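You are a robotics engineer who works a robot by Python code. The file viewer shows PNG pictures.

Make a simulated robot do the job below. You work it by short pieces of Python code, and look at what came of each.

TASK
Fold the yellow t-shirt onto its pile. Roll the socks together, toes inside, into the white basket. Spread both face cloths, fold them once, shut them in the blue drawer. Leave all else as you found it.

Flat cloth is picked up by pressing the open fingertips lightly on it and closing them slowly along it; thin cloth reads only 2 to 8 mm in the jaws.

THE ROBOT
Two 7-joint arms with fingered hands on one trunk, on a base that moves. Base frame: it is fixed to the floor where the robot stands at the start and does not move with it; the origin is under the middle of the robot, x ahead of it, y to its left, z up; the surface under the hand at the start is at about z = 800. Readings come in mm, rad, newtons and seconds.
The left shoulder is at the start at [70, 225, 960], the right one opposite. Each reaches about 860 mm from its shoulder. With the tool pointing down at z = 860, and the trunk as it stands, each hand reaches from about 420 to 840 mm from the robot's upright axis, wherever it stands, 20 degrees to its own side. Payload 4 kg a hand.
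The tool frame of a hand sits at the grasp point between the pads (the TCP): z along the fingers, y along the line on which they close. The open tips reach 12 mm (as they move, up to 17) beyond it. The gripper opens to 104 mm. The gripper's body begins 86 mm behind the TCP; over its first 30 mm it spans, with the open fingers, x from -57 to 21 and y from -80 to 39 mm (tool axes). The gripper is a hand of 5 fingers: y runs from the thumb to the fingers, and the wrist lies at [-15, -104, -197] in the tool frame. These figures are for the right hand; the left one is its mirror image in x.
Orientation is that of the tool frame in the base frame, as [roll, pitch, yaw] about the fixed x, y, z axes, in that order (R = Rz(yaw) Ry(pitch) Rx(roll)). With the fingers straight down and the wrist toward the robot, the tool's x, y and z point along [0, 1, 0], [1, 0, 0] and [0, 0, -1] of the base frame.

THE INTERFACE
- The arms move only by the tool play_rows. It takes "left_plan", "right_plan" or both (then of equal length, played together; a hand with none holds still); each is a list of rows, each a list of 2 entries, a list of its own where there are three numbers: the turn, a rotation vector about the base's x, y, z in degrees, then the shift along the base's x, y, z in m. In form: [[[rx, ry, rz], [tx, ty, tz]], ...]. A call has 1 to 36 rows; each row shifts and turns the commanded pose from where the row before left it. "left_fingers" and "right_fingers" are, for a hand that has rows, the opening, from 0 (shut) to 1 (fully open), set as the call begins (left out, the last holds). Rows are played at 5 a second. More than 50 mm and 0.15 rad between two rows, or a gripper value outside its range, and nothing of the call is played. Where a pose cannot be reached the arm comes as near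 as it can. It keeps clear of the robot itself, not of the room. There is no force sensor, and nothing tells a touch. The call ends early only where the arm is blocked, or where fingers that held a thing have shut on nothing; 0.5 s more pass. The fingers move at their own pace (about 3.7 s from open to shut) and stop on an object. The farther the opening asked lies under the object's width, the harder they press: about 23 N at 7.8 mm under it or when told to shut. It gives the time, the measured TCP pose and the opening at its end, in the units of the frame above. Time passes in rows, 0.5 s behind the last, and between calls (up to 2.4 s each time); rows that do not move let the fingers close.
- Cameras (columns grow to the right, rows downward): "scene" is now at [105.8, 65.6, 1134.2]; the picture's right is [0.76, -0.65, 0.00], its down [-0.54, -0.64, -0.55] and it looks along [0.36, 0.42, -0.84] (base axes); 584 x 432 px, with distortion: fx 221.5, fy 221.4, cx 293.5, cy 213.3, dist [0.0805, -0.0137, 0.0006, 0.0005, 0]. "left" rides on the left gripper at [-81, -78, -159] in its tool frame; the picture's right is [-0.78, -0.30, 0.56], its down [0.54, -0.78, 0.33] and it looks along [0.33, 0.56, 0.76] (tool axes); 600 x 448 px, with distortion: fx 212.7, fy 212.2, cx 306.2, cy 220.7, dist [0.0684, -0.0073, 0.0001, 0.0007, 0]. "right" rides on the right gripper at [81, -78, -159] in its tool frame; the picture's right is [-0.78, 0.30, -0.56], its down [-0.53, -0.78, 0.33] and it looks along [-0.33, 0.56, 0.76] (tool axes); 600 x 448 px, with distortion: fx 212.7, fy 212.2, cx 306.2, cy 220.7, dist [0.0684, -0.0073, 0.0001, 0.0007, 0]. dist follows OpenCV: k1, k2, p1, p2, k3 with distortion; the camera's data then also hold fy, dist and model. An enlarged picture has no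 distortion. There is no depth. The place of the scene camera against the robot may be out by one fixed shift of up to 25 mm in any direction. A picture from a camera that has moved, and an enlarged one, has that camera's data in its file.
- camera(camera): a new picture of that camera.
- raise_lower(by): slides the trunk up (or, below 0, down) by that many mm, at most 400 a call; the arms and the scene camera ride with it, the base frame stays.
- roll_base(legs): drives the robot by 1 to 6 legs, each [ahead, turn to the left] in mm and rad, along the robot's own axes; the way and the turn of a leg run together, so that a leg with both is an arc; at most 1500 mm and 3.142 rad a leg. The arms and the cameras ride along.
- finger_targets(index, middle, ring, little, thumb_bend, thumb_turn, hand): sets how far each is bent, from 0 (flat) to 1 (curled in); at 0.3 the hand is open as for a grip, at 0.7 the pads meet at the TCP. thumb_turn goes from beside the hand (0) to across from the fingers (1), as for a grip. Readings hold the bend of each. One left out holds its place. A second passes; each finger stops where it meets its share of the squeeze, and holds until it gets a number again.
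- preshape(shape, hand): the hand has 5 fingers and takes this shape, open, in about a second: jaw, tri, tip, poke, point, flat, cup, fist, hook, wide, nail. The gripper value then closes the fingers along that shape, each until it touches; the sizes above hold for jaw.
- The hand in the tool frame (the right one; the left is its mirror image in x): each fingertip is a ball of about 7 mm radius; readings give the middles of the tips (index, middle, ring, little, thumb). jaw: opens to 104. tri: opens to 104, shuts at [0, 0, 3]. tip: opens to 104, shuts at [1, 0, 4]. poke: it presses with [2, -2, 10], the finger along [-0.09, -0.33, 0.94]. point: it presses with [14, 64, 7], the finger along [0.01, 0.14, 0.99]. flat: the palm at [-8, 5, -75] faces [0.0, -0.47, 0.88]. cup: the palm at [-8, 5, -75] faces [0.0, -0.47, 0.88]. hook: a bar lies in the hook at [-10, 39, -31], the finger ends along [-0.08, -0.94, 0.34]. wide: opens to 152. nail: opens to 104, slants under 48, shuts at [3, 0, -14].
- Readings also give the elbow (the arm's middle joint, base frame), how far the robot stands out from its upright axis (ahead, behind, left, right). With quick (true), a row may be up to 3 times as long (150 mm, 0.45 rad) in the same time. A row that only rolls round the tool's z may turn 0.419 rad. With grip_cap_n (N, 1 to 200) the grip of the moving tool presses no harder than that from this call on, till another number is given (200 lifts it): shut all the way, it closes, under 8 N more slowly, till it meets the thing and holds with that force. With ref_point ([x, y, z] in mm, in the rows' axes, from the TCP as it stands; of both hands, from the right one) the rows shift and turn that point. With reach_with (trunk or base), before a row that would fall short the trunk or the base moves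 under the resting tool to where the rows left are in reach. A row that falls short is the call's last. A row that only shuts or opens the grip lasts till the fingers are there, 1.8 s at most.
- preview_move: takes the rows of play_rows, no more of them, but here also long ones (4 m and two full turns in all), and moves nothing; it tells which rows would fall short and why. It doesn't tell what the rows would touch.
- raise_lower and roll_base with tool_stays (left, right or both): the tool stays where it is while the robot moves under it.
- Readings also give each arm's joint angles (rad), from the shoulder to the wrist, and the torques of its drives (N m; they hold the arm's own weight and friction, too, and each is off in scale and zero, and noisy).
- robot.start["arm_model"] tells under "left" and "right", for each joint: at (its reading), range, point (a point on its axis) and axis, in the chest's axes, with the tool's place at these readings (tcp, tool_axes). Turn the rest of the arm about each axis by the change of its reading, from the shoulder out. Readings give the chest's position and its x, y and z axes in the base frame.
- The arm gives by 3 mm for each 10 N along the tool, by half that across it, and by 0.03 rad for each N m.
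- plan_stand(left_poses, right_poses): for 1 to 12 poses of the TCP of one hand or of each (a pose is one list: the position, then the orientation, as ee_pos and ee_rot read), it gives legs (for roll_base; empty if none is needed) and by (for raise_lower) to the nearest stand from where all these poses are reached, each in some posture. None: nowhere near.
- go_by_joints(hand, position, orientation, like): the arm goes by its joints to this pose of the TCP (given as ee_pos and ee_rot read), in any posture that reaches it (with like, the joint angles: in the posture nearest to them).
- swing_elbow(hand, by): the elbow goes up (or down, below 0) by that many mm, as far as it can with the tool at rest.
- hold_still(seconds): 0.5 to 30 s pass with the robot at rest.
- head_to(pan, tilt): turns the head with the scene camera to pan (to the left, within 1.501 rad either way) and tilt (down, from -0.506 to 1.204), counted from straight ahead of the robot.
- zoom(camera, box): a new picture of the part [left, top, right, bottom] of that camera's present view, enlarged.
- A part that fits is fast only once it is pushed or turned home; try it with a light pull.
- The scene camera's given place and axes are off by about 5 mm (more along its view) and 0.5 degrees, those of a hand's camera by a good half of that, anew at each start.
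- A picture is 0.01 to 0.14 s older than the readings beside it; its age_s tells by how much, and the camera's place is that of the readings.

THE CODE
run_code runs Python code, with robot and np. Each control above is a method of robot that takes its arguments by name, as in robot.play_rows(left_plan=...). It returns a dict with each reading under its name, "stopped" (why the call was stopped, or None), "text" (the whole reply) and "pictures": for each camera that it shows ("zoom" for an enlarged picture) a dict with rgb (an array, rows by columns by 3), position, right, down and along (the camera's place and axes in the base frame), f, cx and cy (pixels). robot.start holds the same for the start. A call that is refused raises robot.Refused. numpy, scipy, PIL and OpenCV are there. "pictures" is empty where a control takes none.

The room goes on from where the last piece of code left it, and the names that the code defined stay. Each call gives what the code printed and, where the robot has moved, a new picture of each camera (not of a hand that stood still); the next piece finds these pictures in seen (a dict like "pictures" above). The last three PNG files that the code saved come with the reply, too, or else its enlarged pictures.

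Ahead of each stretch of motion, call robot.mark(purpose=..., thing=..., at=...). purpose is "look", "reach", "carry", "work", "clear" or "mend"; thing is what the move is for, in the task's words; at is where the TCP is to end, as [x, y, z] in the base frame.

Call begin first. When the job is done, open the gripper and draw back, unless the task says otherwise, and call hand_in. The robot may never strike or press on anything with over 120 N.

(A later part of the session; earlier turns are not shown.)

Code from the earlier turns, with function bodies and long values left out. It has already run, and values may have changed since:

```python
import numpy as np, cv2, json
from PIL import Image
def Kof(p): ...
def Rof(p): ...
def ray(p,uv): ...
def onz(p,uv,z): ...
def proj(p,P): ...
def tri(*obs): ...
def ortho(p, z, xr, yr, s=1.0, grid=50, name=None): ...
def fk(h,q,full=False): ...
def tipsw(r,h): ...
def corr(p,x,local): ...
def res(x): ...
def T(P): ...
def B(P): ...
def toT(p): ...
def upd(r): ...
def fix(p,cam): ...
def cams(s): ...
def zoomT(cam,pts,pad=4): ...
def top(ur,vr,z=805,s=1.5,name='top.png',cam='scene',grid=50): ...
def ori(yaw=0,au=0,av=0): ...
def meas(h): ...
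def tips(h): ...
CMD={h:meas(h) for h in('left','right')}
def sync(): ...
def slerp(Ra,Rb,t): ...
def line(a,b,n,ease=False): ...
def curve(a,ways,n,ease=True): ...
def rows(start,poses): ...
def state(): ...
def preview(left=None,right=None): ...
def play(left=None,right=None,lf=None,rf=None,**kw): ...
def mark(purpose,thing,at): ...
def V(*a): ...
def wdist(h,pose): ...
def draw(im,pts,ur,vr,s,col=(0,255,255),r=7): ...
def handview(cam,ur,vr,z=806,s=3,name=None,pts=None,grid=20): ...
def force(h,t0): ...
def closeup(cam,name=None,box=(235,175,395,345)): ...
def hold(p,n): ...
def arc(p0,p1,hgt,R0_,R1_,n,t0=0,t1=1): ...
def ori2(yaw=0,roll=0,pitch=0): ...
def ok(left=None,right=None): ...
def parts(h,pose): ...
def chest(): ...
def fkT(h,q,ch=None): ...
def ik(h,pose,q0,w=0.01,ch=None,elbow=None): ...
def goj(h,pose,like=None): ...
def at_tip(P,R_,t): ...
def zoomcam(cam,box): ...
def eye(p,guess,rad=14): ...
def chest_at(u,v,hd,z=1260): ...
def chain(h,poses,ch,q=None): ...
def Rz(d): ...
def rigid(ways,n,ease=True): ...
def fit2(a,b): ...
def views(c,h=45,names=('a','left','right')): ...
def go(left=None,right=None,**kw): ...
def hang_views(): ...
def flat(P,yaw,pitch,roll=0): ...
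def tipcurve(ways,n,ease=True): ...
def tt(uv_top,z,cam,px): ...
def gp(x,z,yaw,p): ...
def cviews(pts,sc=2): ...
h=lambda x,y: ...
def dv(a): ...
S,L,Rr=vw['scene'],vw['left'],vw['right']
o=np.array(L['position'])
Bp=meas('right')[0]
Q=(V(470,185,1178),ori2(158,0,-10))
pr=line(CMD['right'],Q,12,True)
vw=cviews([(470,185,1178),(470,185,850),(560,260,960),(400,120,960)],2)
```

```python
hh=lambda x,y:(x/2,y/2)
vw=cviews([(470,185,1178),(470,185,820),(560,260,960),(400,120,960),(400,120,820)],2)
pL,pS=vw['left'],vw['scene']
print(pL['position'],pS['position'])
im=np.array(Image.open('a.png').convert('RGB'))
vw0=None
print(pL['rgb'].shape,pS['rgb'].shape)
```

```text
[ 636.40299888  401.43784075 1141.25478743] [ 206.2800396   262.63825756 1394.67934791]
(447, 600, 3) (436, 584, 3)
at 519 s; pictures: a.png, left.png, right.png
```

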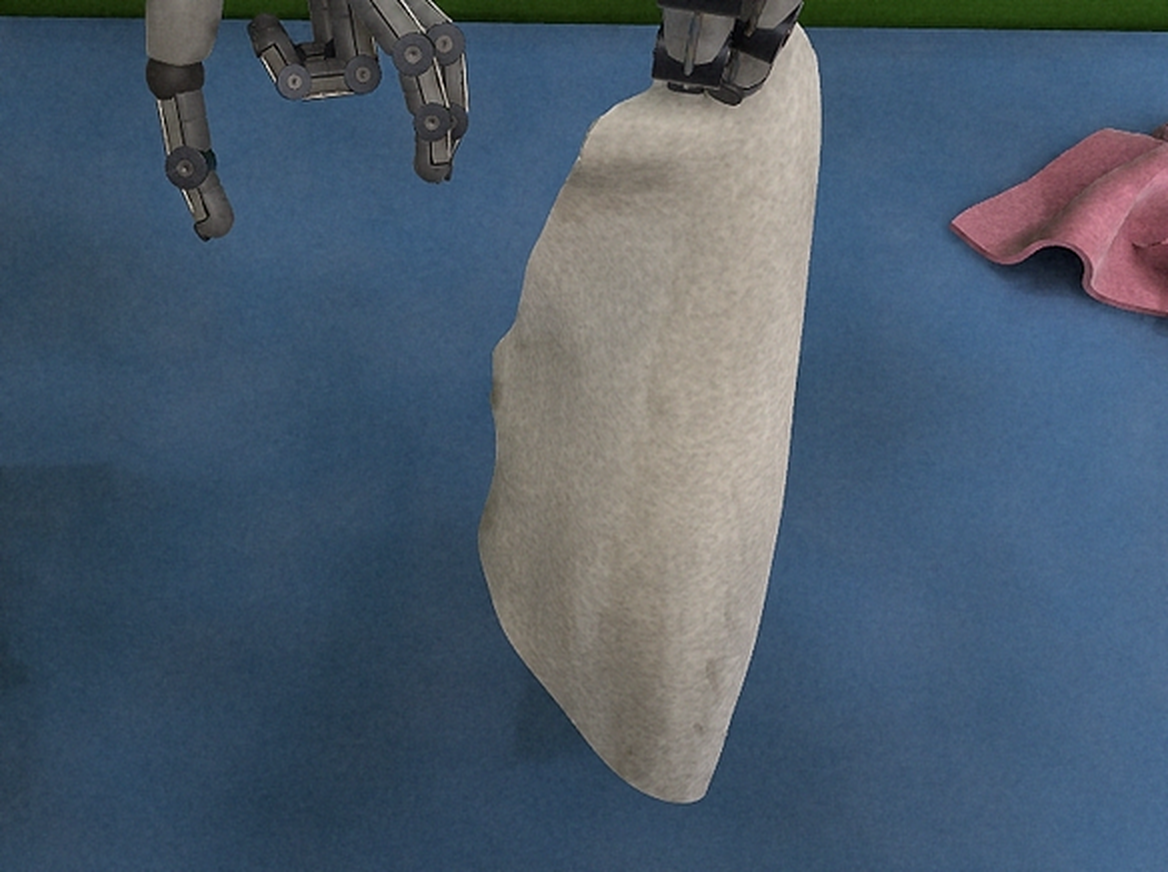

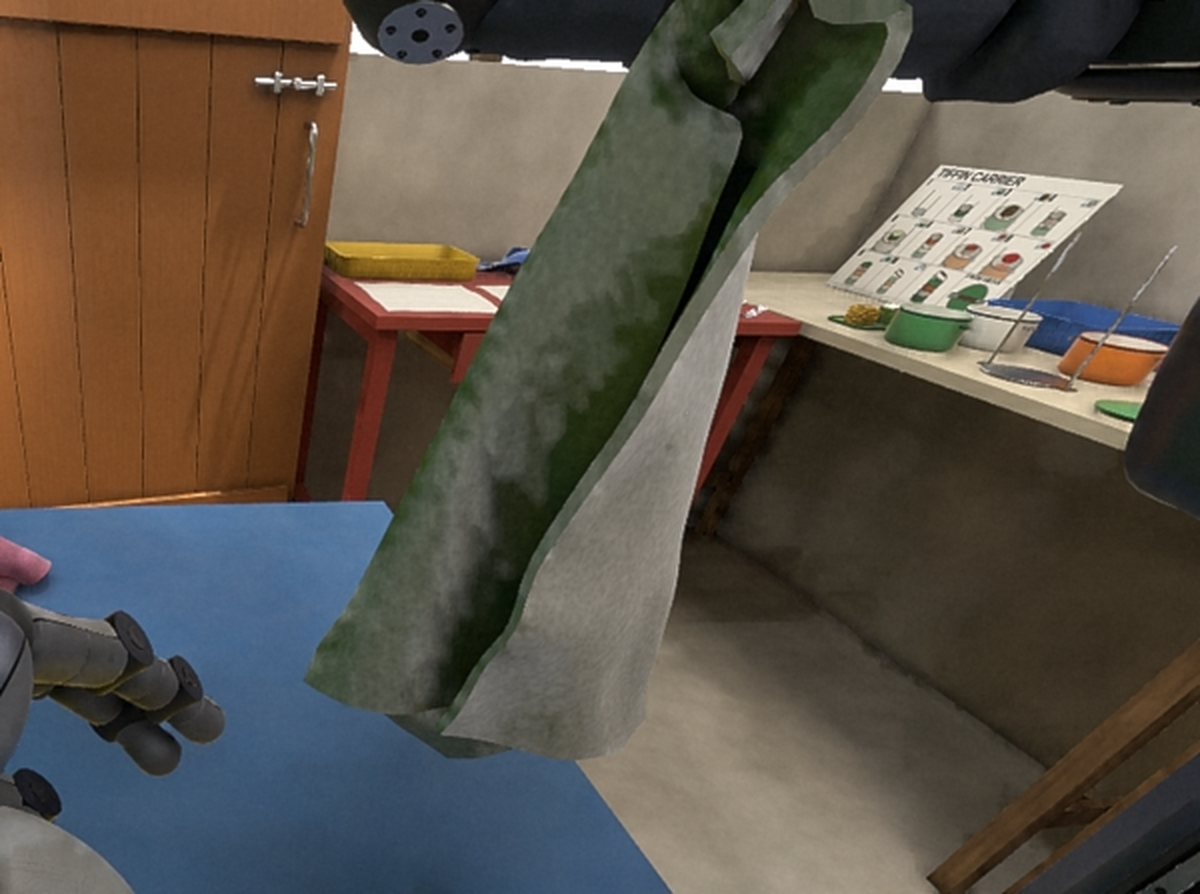

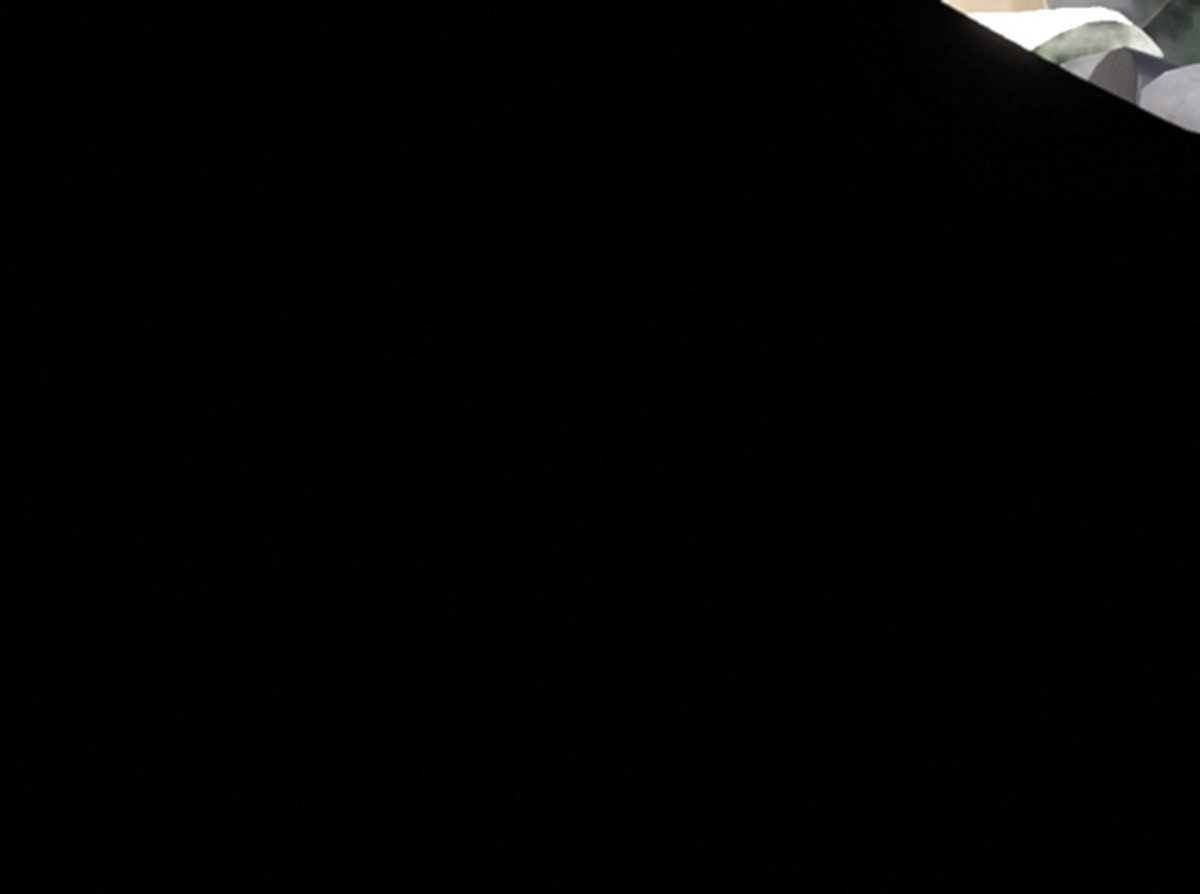

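```python
im=np.array(Image.open('a.png').convert('RGB'))
pin=np.array([469.3,184.5,1177.9])
for nm,uv,col in(('C',(443,735),(255,0,0)),('D',(305,680),(0,255,0)),('b1',(625,750),(255,255,0)),('e1',(520,600),(0,255,255)),('e2',(750,235),(255,0,255)),('A',(450,757),(255,128,0))):
    v=ray(pL,hh(*uv))[0];o=pL['position']
    for t in range(200,460,20):
        X=o+v*t;q=proj(pS,X)[0]*2
        if np.isfinite(q).all():
            cv2.circle(im,tuple(int(a) for a in q),3,col,-1)
            if t%40==0: cv2.putText(im,str(t),(int(q[0])+4,int(q[1])-3),0,0.4,col,1)
        if nm in 'CD' and 260<=t<=380: print(nm,t,X.round(),round(np.linalg.norm(X-pin)),q.round())
Image.fromarray(im).save('a.png')
for s in((493,350),(493,405),(480,545)):
    print(s,tri((pL,hh(443,735)),(pS,hh(*s))),tri((pL,hh(305,680)),(pS,hh(*s))))
```

```text
C 260 [524. 234. 977.] 214 [449. 373.]
C 280 [516. 221. 965.] 221 [483. 413.]
C 300 [507. 208. 952.] 230 [515. 451.]
C 320 [498. 195. 939.] 241 [547. 489.]
C 340 [490. 182. 927.] 252 [578. 527.]
C 360 [481. 169. 914.] 265 [608. 563.]
C 380 [472. 156. 901.] 278 [638. 599.]
D 260 [567. 207. 983.] 219 [518. 276.]
D 280 [561. 193. 971.] 227 [554. 308.]
D 300 [556. 178. 958.] 236 [590. 339.]
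D 320 [551. 163. 946.] 247 [624. 370.]
D 340 [545. 148. 934.] 258 [658. 399.]
D 360 [540. 133. 922.] 271 [690. 428.]
D 380 [535. 118. 910.] 284 [722. 457.]
(493, 350) (array([526.7, 224.7, 978.7]), [8.8, 8.8]) (array([555.7, 207.1, 968.3]), [13.7, 13.7])
(493, 405) (array([516.6, 219. , 965.4]), [2.4, 2.4]) (array([546.7, 201.3, 955.6]), [21.8, 21.8])
(480, 545) (array([489.6, 207.9, 933.3]), [16.5, 16.5]) (array([521.6, 191.5, 927.8]), [44.9, 44.9])
at 519 s; pictures: a.png
```

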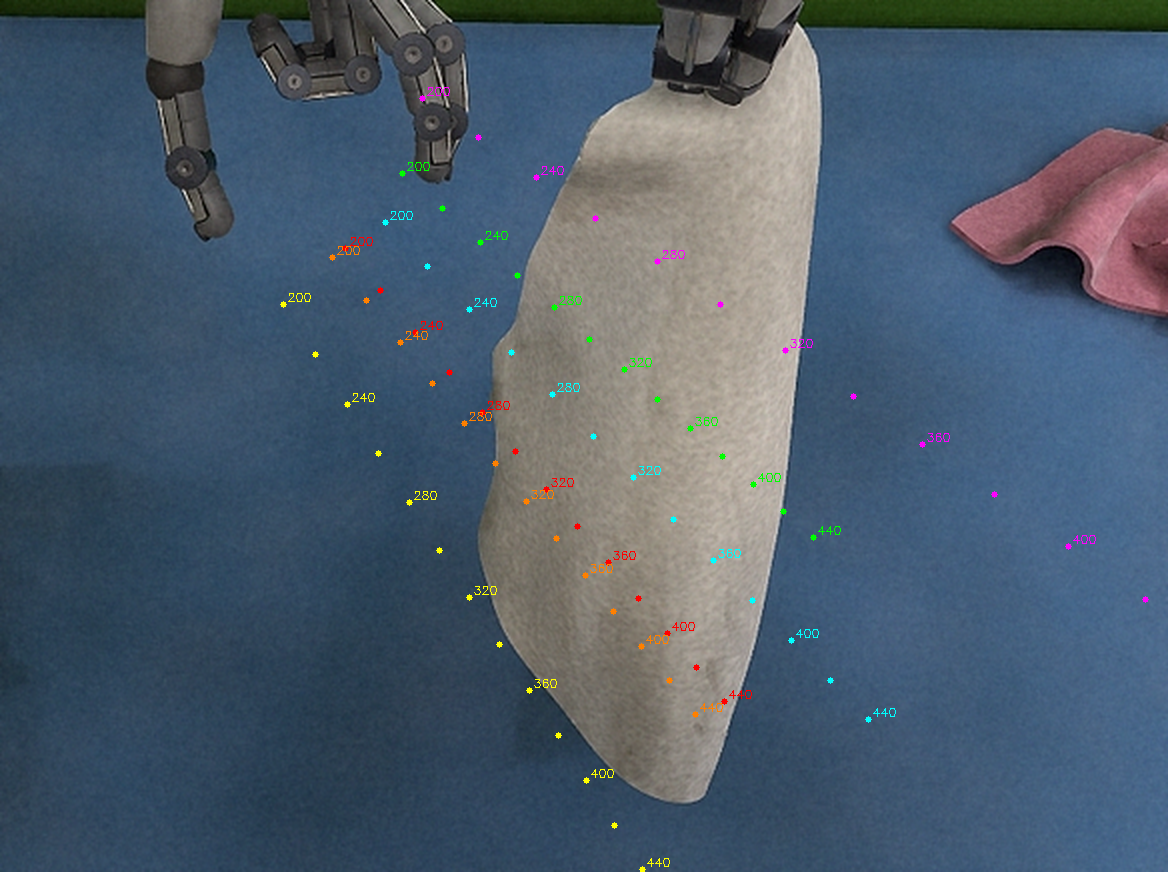

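```python
for nm,uv,ts in(('C',(443,735),(287,300)),('e1',(520,600),(254,262)),('e2',(750,235),(250,)),('b1',(625,750),(325,345)),('mid',(560,660),(285,300)),('D',(305,680),(270,300)),('Din',(450,700),(320,340))):
    v=ray(pL,hh(*uv))[0];o=pL['position']
    print(nm,[( (o+v*t).round().tolist(),round(np.linalg.norm(o+v*t-pin))) for t in ts])
for roll in(50,60,70):
  for pitch in (-10,-20):
    G=(V(494,213,966),ori2(-75,roll,pitch));print(roll,pitch,wdist('left',G),G[1][:,2].round(2),ok(left=line(CMD['left'],G,8)))
```

```text
C [([513.0, 216.0, 960.0], 224), ([507.0, 208.0, 952.0], 230)]
e1 [([505.0, 220.0, 1021.0], 164), ([501.0, 214.0, 1018.0], 166)]
e2 [([475.0, 212.0, 1119.0], 65)]
b1 [([439.0, 224.0, 953.0], 230), ([427.0, 213.0, 942.0], 242)]
mid [([478.0, 216.0, 993.0], 188), ([470.0, 207.0, 985.0], 194)]
D [([564.0, 200.0, 977.0], 223), ([556.0, 178.0, 958.0], 236)]
Din [([495.0, 187.0, 951.0], 228), ([486.0, 173.0, 939.0], 240)]
50 -10 515 [-0.71 -0.31 -0.63] ['every row is in reach']
50 -20 516 [-0.68 -0.41 -0.6 ] ['every row is in reach']
60 -10 546 [-0.81 -0.31 -0.49] ['every row is in reach']
60 -20 550 [-0.79 -0.39 -0.47] ['every row is in reach']
70 -10 574 [-0.89 -0.3  -0.34] ['every row is in reach']
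70 -20 582 [-0.88 -0.36 -0.32] ['every row is in reach']
at 519 s; pictures: scene
```

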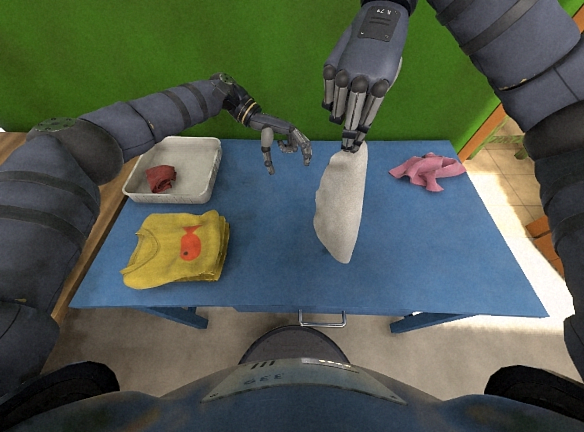

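```python
RG=ori2(-85,60,-20)
GC=V(491,219,975)
pre=(GC-RG[:,2]*48,RG)
print(pre[0].round(),RG[:,2].round(2))
mark('reach','white face cloth',GC)
go(left=curve(CMD['left'],[(V(565,258,1003),ori2(-83,52,-17)),pre],8),lf=0.3)
state();print(tips('left').round())
pL0=pL
vw=cviews([(470,185,1060),(470,185,900),(560,260,960),(420,150,960),(560,170,960)],2)
```

```text
[532. 231. 998.] [-0.85 -0.25 -0.47]
left at [533.3 231.5 996.3] err [ 1.6  0.7 -1.3] rot err [-0.1  0.1 -0. ] gap 31.0 bend [0.58, 0.58, 0.95, 0.96, 0.58, 1.0] elbow [ 454.  551. 1111.]
right at [ 469.5  184.5 1177.8] err [-0.5 -0.5 -0.2] rot err [-0.1  0.  -0.1] gap 0.0 bend [0.7, 0.7, 1.0, 1.0, 0.69, 1.0] elbow [ 461.  -82. 1198.]
[[ 527.  213. 1009.]
 [ 537.  207.  996.]
 [ 593.  245. 1000.]
 [ 605.  244.  992.]
 [ 529.  253.  986.]]
at 521 s; pictures: scene, left, a.png, left.png, right.png
```

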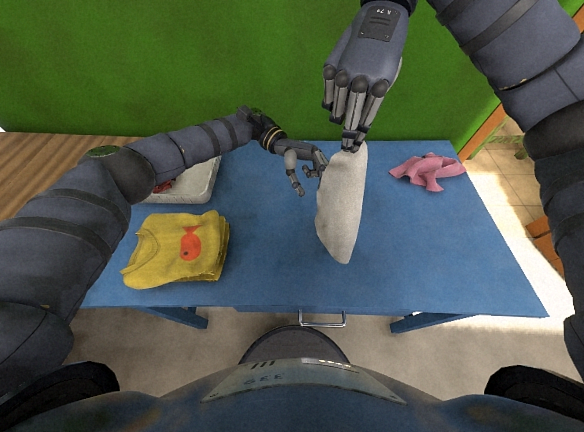

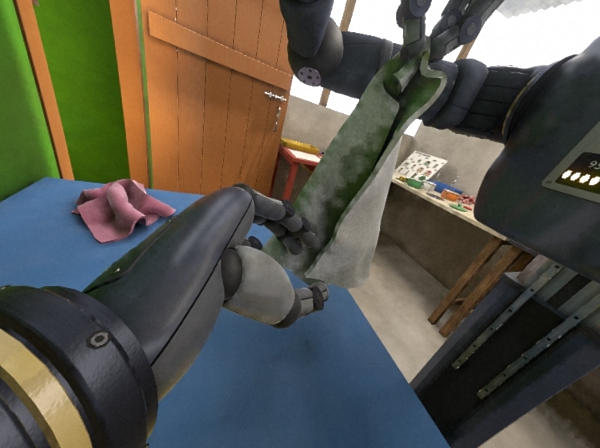

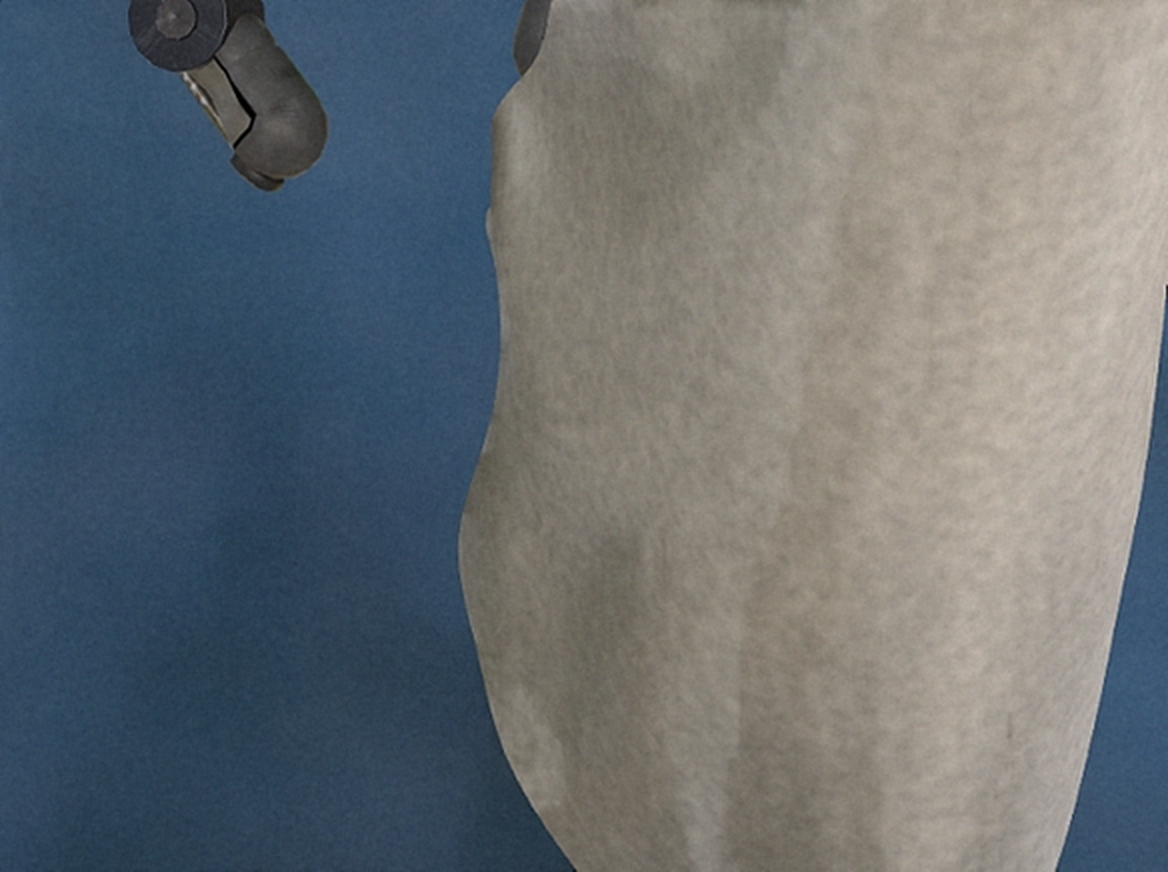

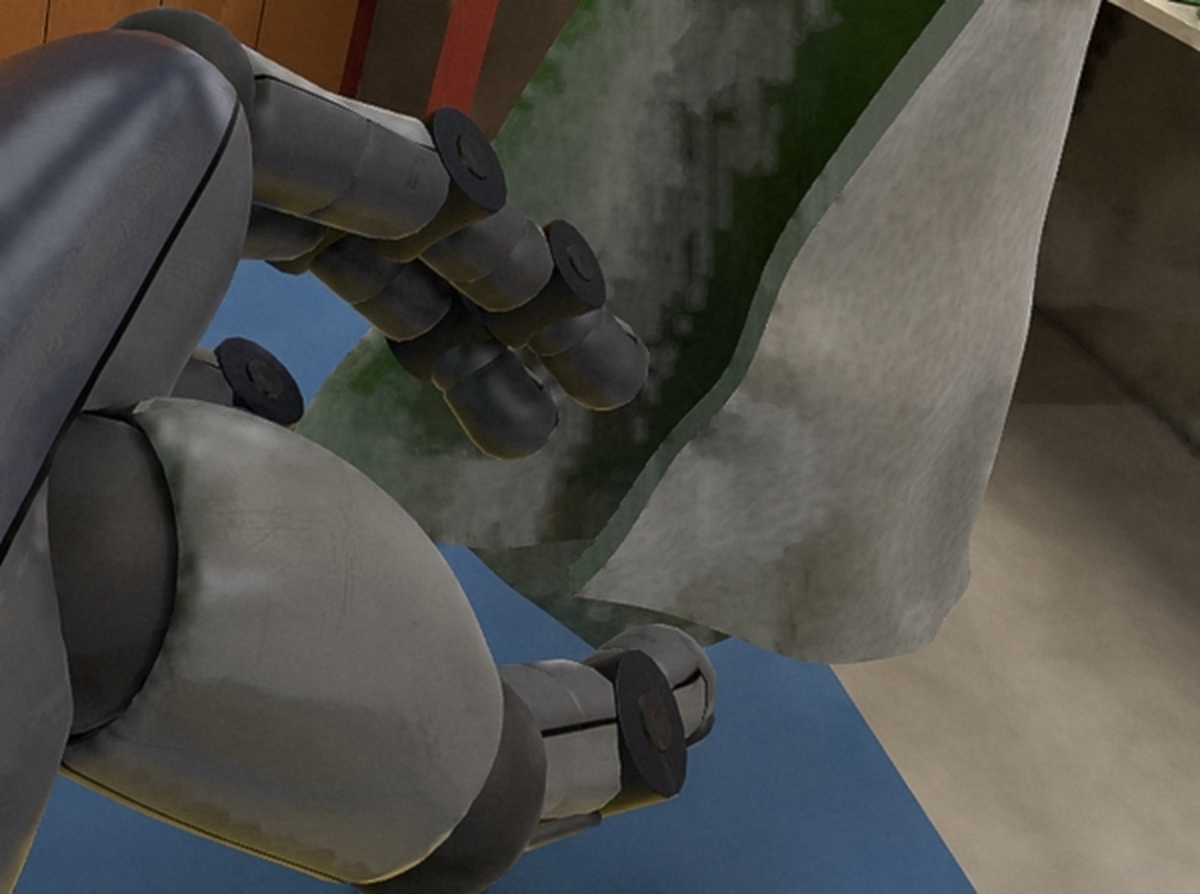

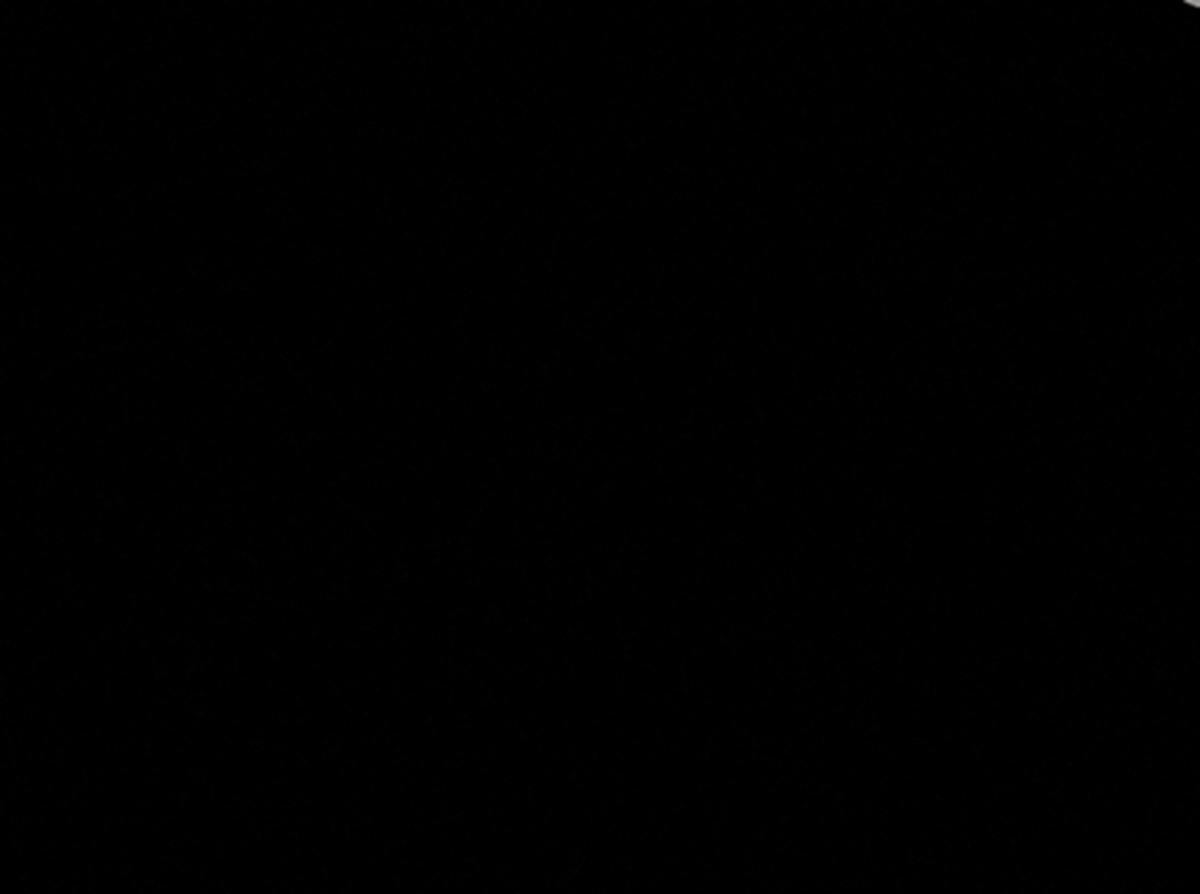

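```python
p2,s2=vw['left'],vw['scene']
print(tri((pL0,hh(443,735)),(p2,hh(575,596))),tri((s2,hh(488,222)),(p2,hh(575,596))))
print('e1',tri((pL0,hh(527,572)),(p2,hh(772,270))), 'e1b',tri((pL0,hh(508,632)),(p2,hh(730,385))))
im=np.array(Image.open('left.png').convert('RGB'))
tp=tips('left');off=tp-meas('left')[0]
for d_ in (0,16,32,48):
    for i,col in((0,(255,0,0)),(1,(0,255,0)),(4,(0,128,255))):
        X=tp[i]+RG[:,2]*d_;q=proj(p2,X)[0]*2;cv2.circle(im,tuple(int(a) for a in q),4,col,-1)
print((tp+RG[:,2]*48)[[0,1,4]].round())
Image.fromarray(im).save('left.png')
```

```text
(array([416.3,  69.7, 816.2]), [1.9, 1.9]) (array([521. , 217.6, 967.1]), [1.9, 1.9])
e1 (array([ 484.9,  190. , 1013.5]), [0.3, 0.3]) e1b (array([482.7, 188.7, 986.9]), [0.7, 0.7])
[[487. 201. 986.]
 [496. 195. 973.]
 [489. 242. 963.]]
at 521 s; pictures: left.png
```

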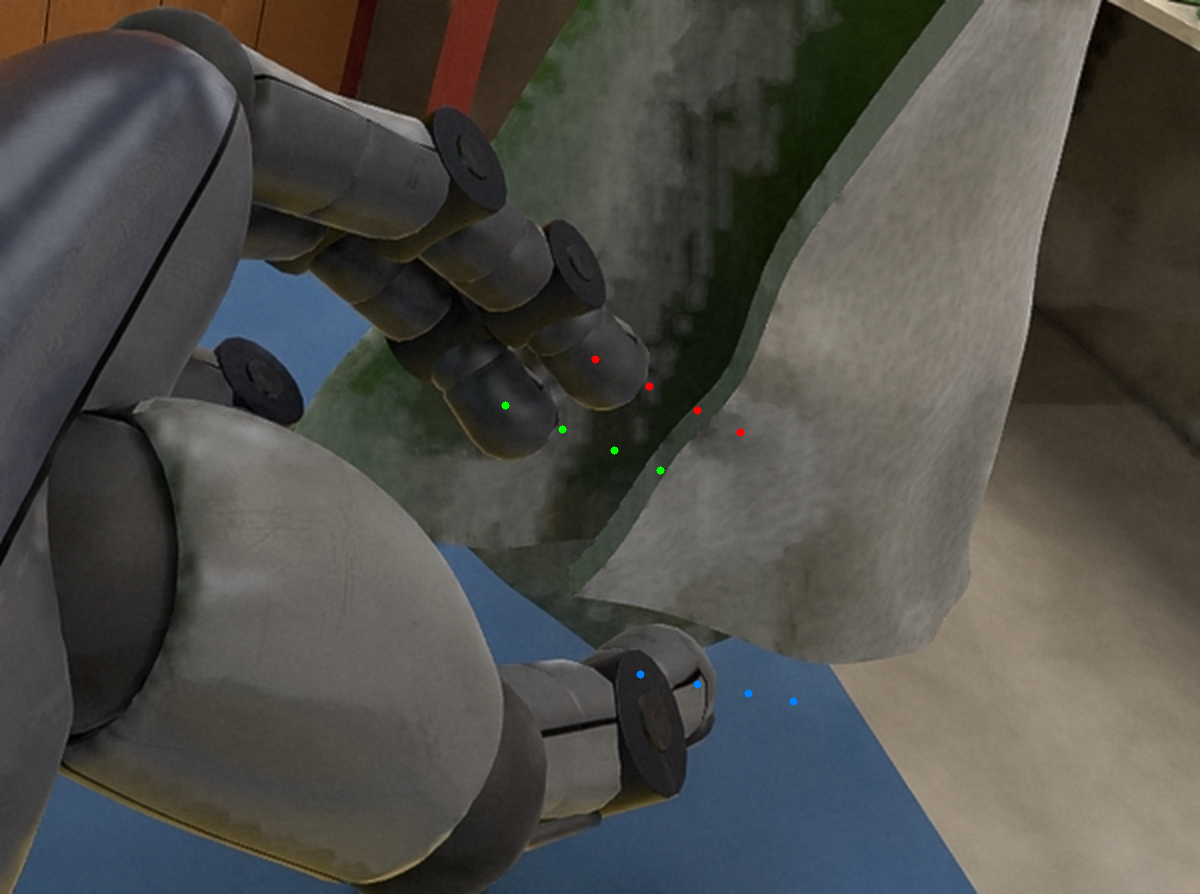

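```python
GC=V(490,214,974)
mark('reach','white face cloth',GC)
go(left=curve(CMD['left'],[(V(517,219,987),RG),(GC,RG)],5))
print(tips('left').round()[[0,1,4]])
vw=cviews([(470,185,1060),(470,185,900),(560,260,960),(420,150,960),(560,170,960)],2)
```

```text
[[485. 196. 985.]
 [495. 191. 972.]
 [487. 237. 963.]]
at 524 s; pictures: scene, left, a.png, left.png, right.png
```

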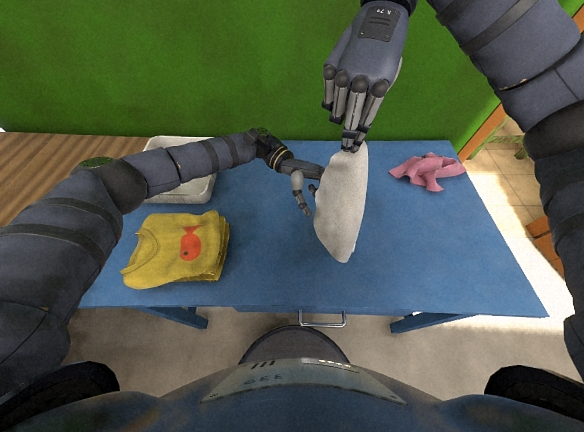

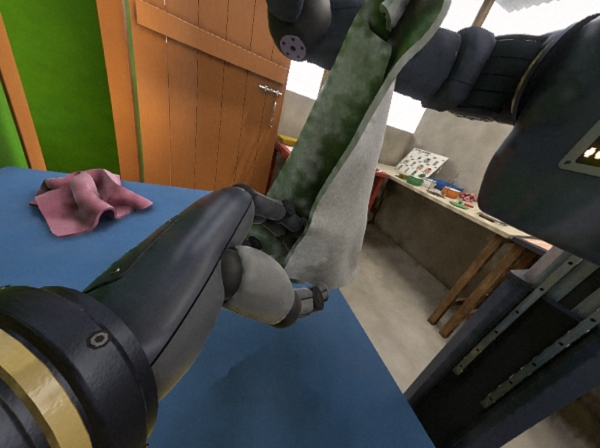

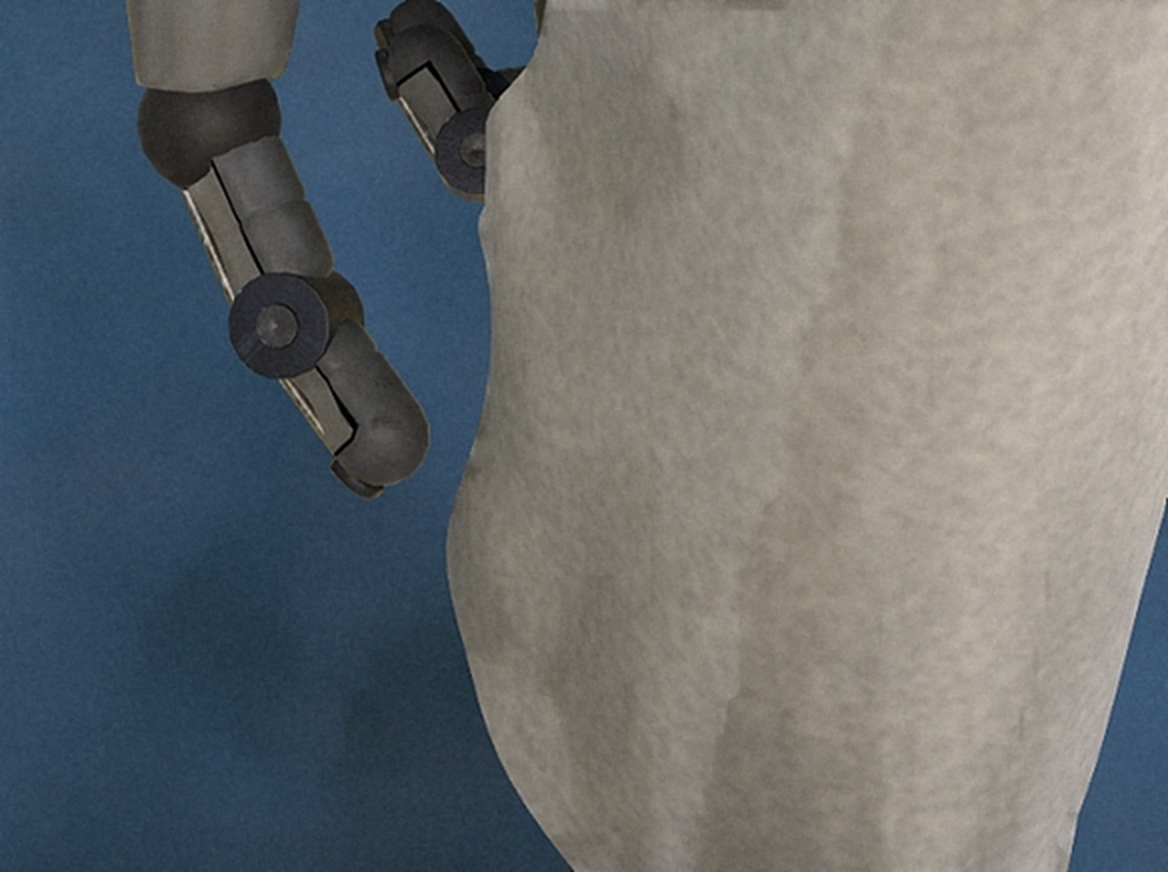

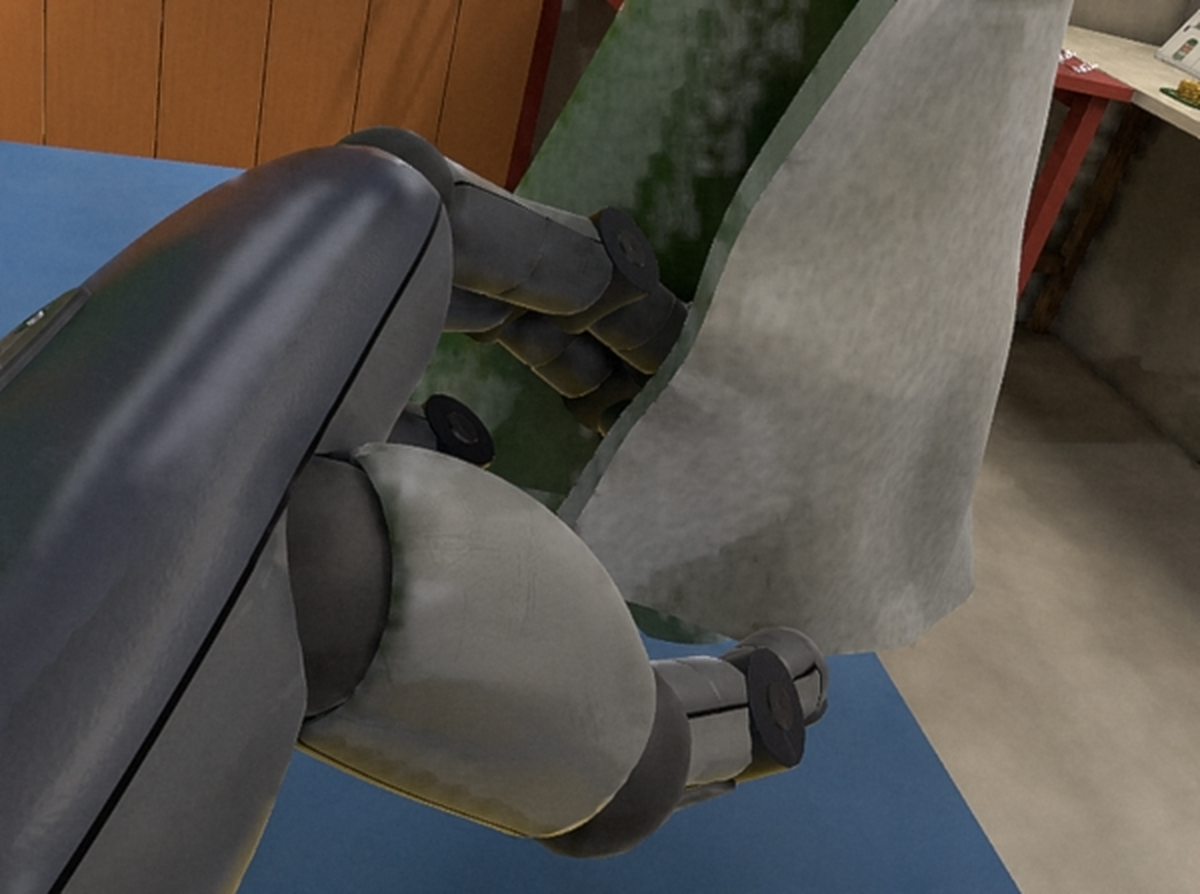

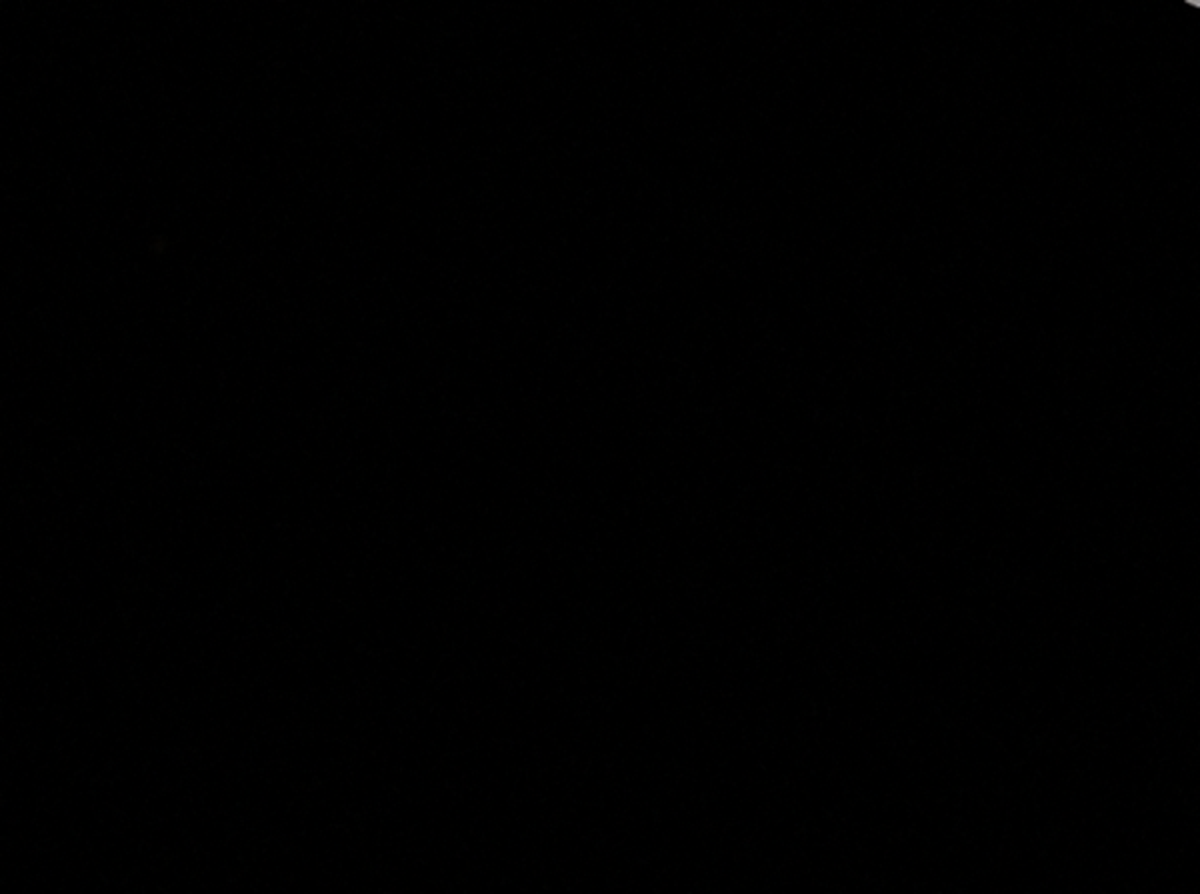

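```python
p3=vw['left']
def onv(p,uv,v_):
    d_=ray(p,uv)[0];o=np.array(p['position']);return (o+d_*(v_-o[1])/d_[1]).round()
for uv in((560,510),(630,600),(740,640),(850,650),(650,385),(710,260)): print(uv,onv(p3,hh(*uv),219))
GC=V(493,217,979)
mark('reach','white face cloth',GC)
go(left=line(CMD['left'],(GC,RG),2)+hold((GC,RG),5),lf=0.0,grip_cap_n=20)
state()
vw=cviews([(470,185,1060),(470,185,900),(560,260,960),(420,150,960),(560,170,960)],2)
```

```text
(560, 510) [523. 219. 981.]
(630, 600) [507. 219. 962.]
(740, 640) [482. 219. 950.]
(850, 650) [456. 219. 946.]
(650, 385) [ 515.  219. 1005.]
(710, 260) [ 511.  219. 1027.]
left at [494.4 218.1 978.1] err [ 1.4  1.1 -0.9] rot err [-0.1  0.2 -0. ] gap 0.0 bend [0.69, 0.71, 0.96, 0.97, 0.7, 1.0] elbow [ 445.  570. 1098.]
right at [ 469.4  184.8 1177.6] err [-0.6 -0.2 -0.4] rot err [-0.1  0.  -0.1] gap 0.0 bend [0.7, 0.7, 1.0, 1.0, 0.69, 1.0] elbow [ 461.  -82. 1198.]
at 527 s; pictures: scene, left, a.png, left.png, right.png
```

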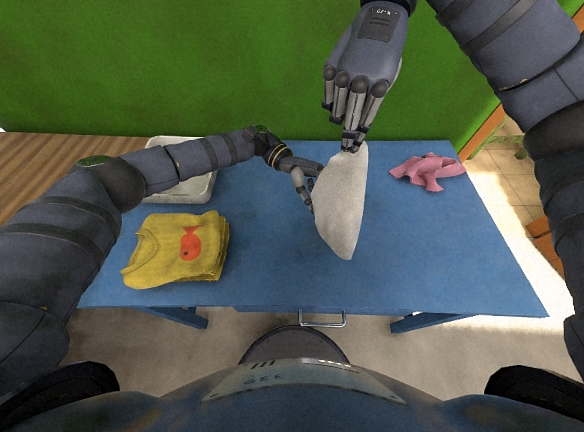

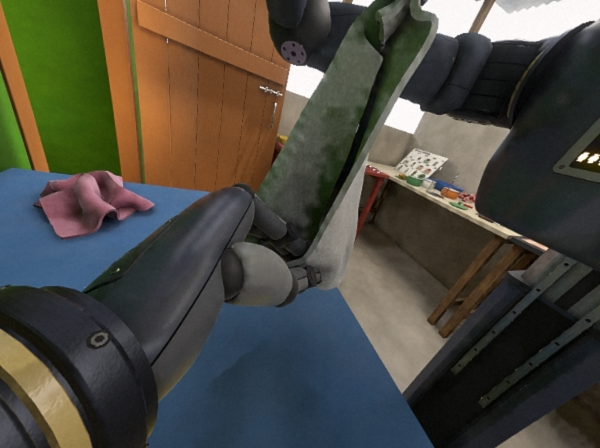

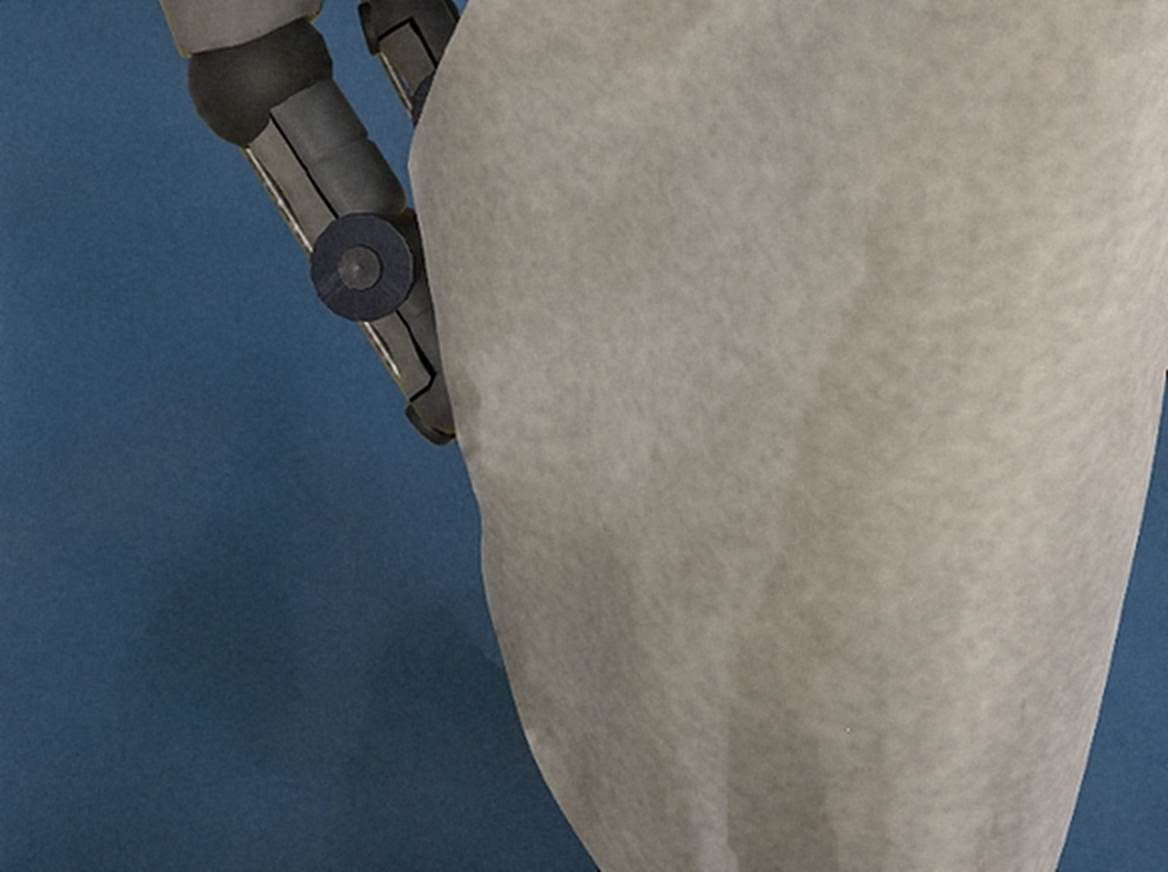

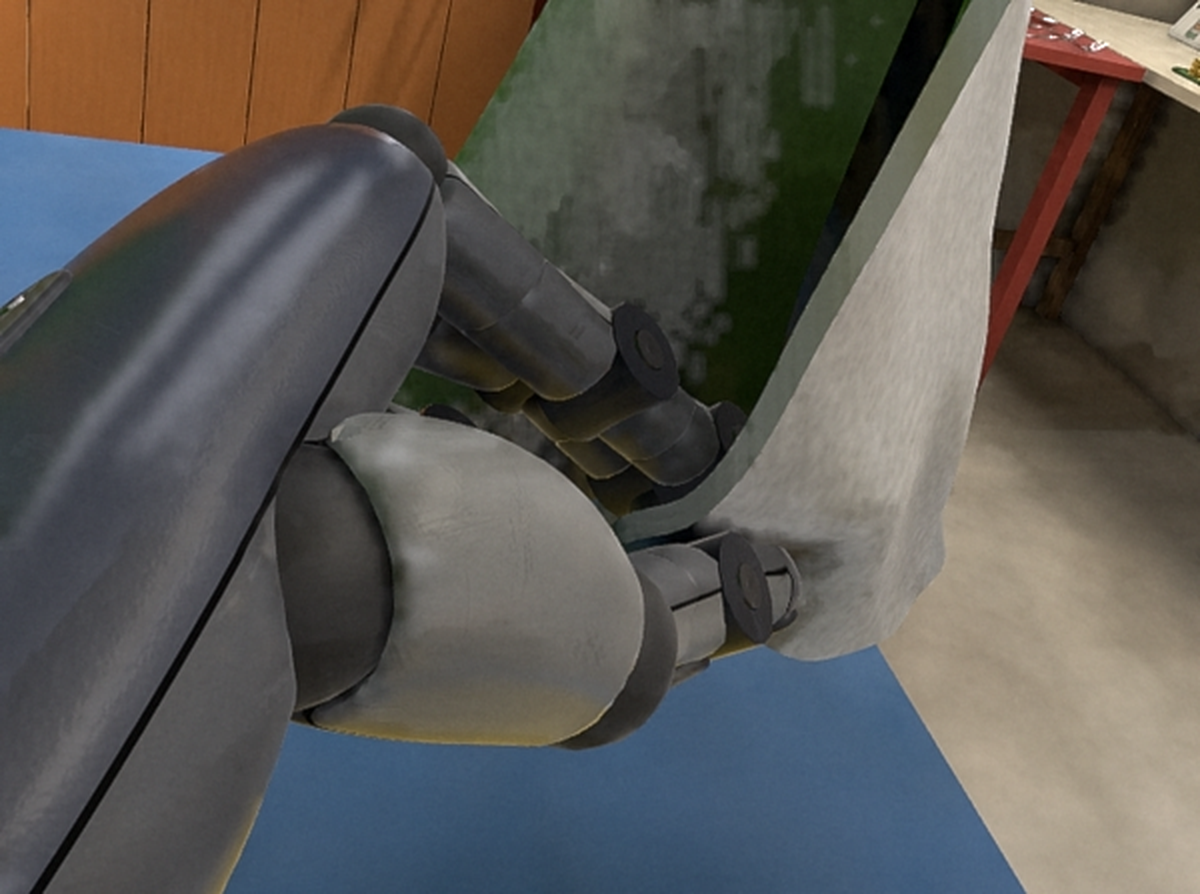

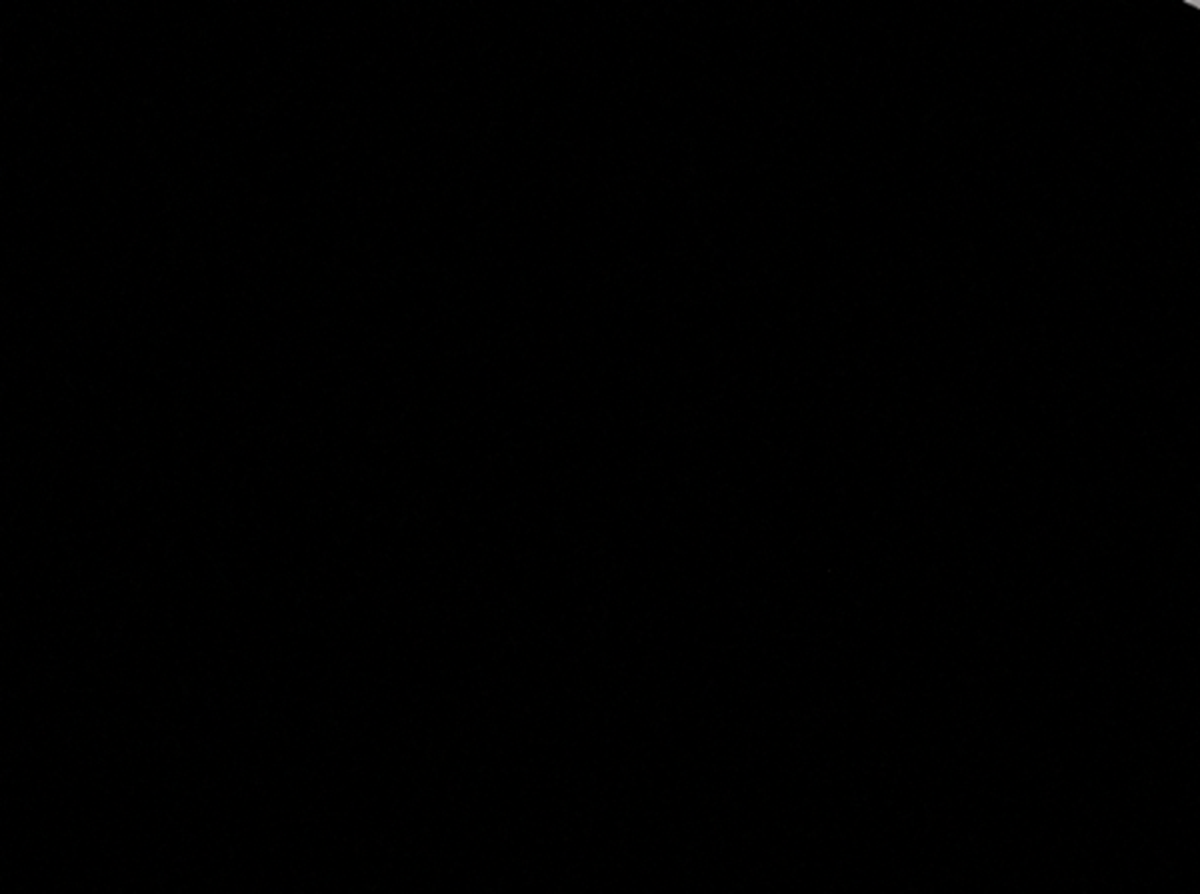

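```python
n=20
pr=curve(CMD['right'],[(V(462,187,1168),ori2(108,0,-5)),(V(452,192,1115),ori2(58,0,0))],n)
d0=CMD['left'][0]-CMD['right'][0];r0=np.linalg.norm(d0);d0/=r0;d1=V(0,1,0)
ang=np.arccos(d0@d1)
ts=np.arange(1,n+1)/n;ts=0.5*ts+0.5*(ts*ts*(3-2*ts))
RL1=ori2(-15,0,5)
pl=[]
for t,(P_,_) in zip(ts,pr):
    dd=(np.sin((1-t)*ang)*d0+np.sin(t*ang)*d1)/np.sin(ang)
    rr=r0+(190-r0)*min(1,t*3)
    pl.append((P_+dd*rr,slerp(CMD['left'][1],RL1,t)))
for i in (4,9,14,19): print(pl[i][0].round(),pr[i][0].round(),parts('left',pl[i]),parts('right',pr[i]),wdist('left',pl[i]),wdist('right',pr[i]))
print(ok(pl,pr))
```

```text
[ 487.  270. 1001.] [ 467.  186. 1176.] {'cam': array([ 526.,  389., 1150.]), 'wrist': array([ 629.,  478., 1118.])} {'cam': array([ 487.,   60., 1323.]), 'wrist': array([ 604.,   84., 1396.])} 492 492
[ 476.  332. 1046.] [ 462.  187. 1168.] {'cam': array([ 450.,  402., 1225.]), 'wrist': array([ 516.,  523., 1242.])} {'cam': array([ 413.,   75., 1320.]), 'wrist': array([ 525.,   42., 1396.])} 375 419
[ 462.  372. 1090.] [ 456.  190. 1143.] {'cam': array([ 392.,  366., 1271.]), 'wrist': array([ 405.,  490., 1334.])} {'cam': array([ 361.,  124., 1300.]), 'wrist': array([ 444.,   44., 1379.])} 290 340
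[ 452.  382. 1115.] [ 452.  192. 1115.] {'cam': array([ 369.,  320., 1280.]), 'wrist': array([ 344.,  426., 1367.])} {'cam': array([ 342.,  169., 1274.]), 'wrist': array([ 392.,   68., 1356.])} 263 285
['left hand would fall short: row 13, 14, 15, 16, 17, 18, 19, 20 (row 13: joint 3, 7 at its end (1 is at the shoulder); short by 13.0 mm and 0.122 rad; another posture of t']
at 528 s; pictures: scene
```

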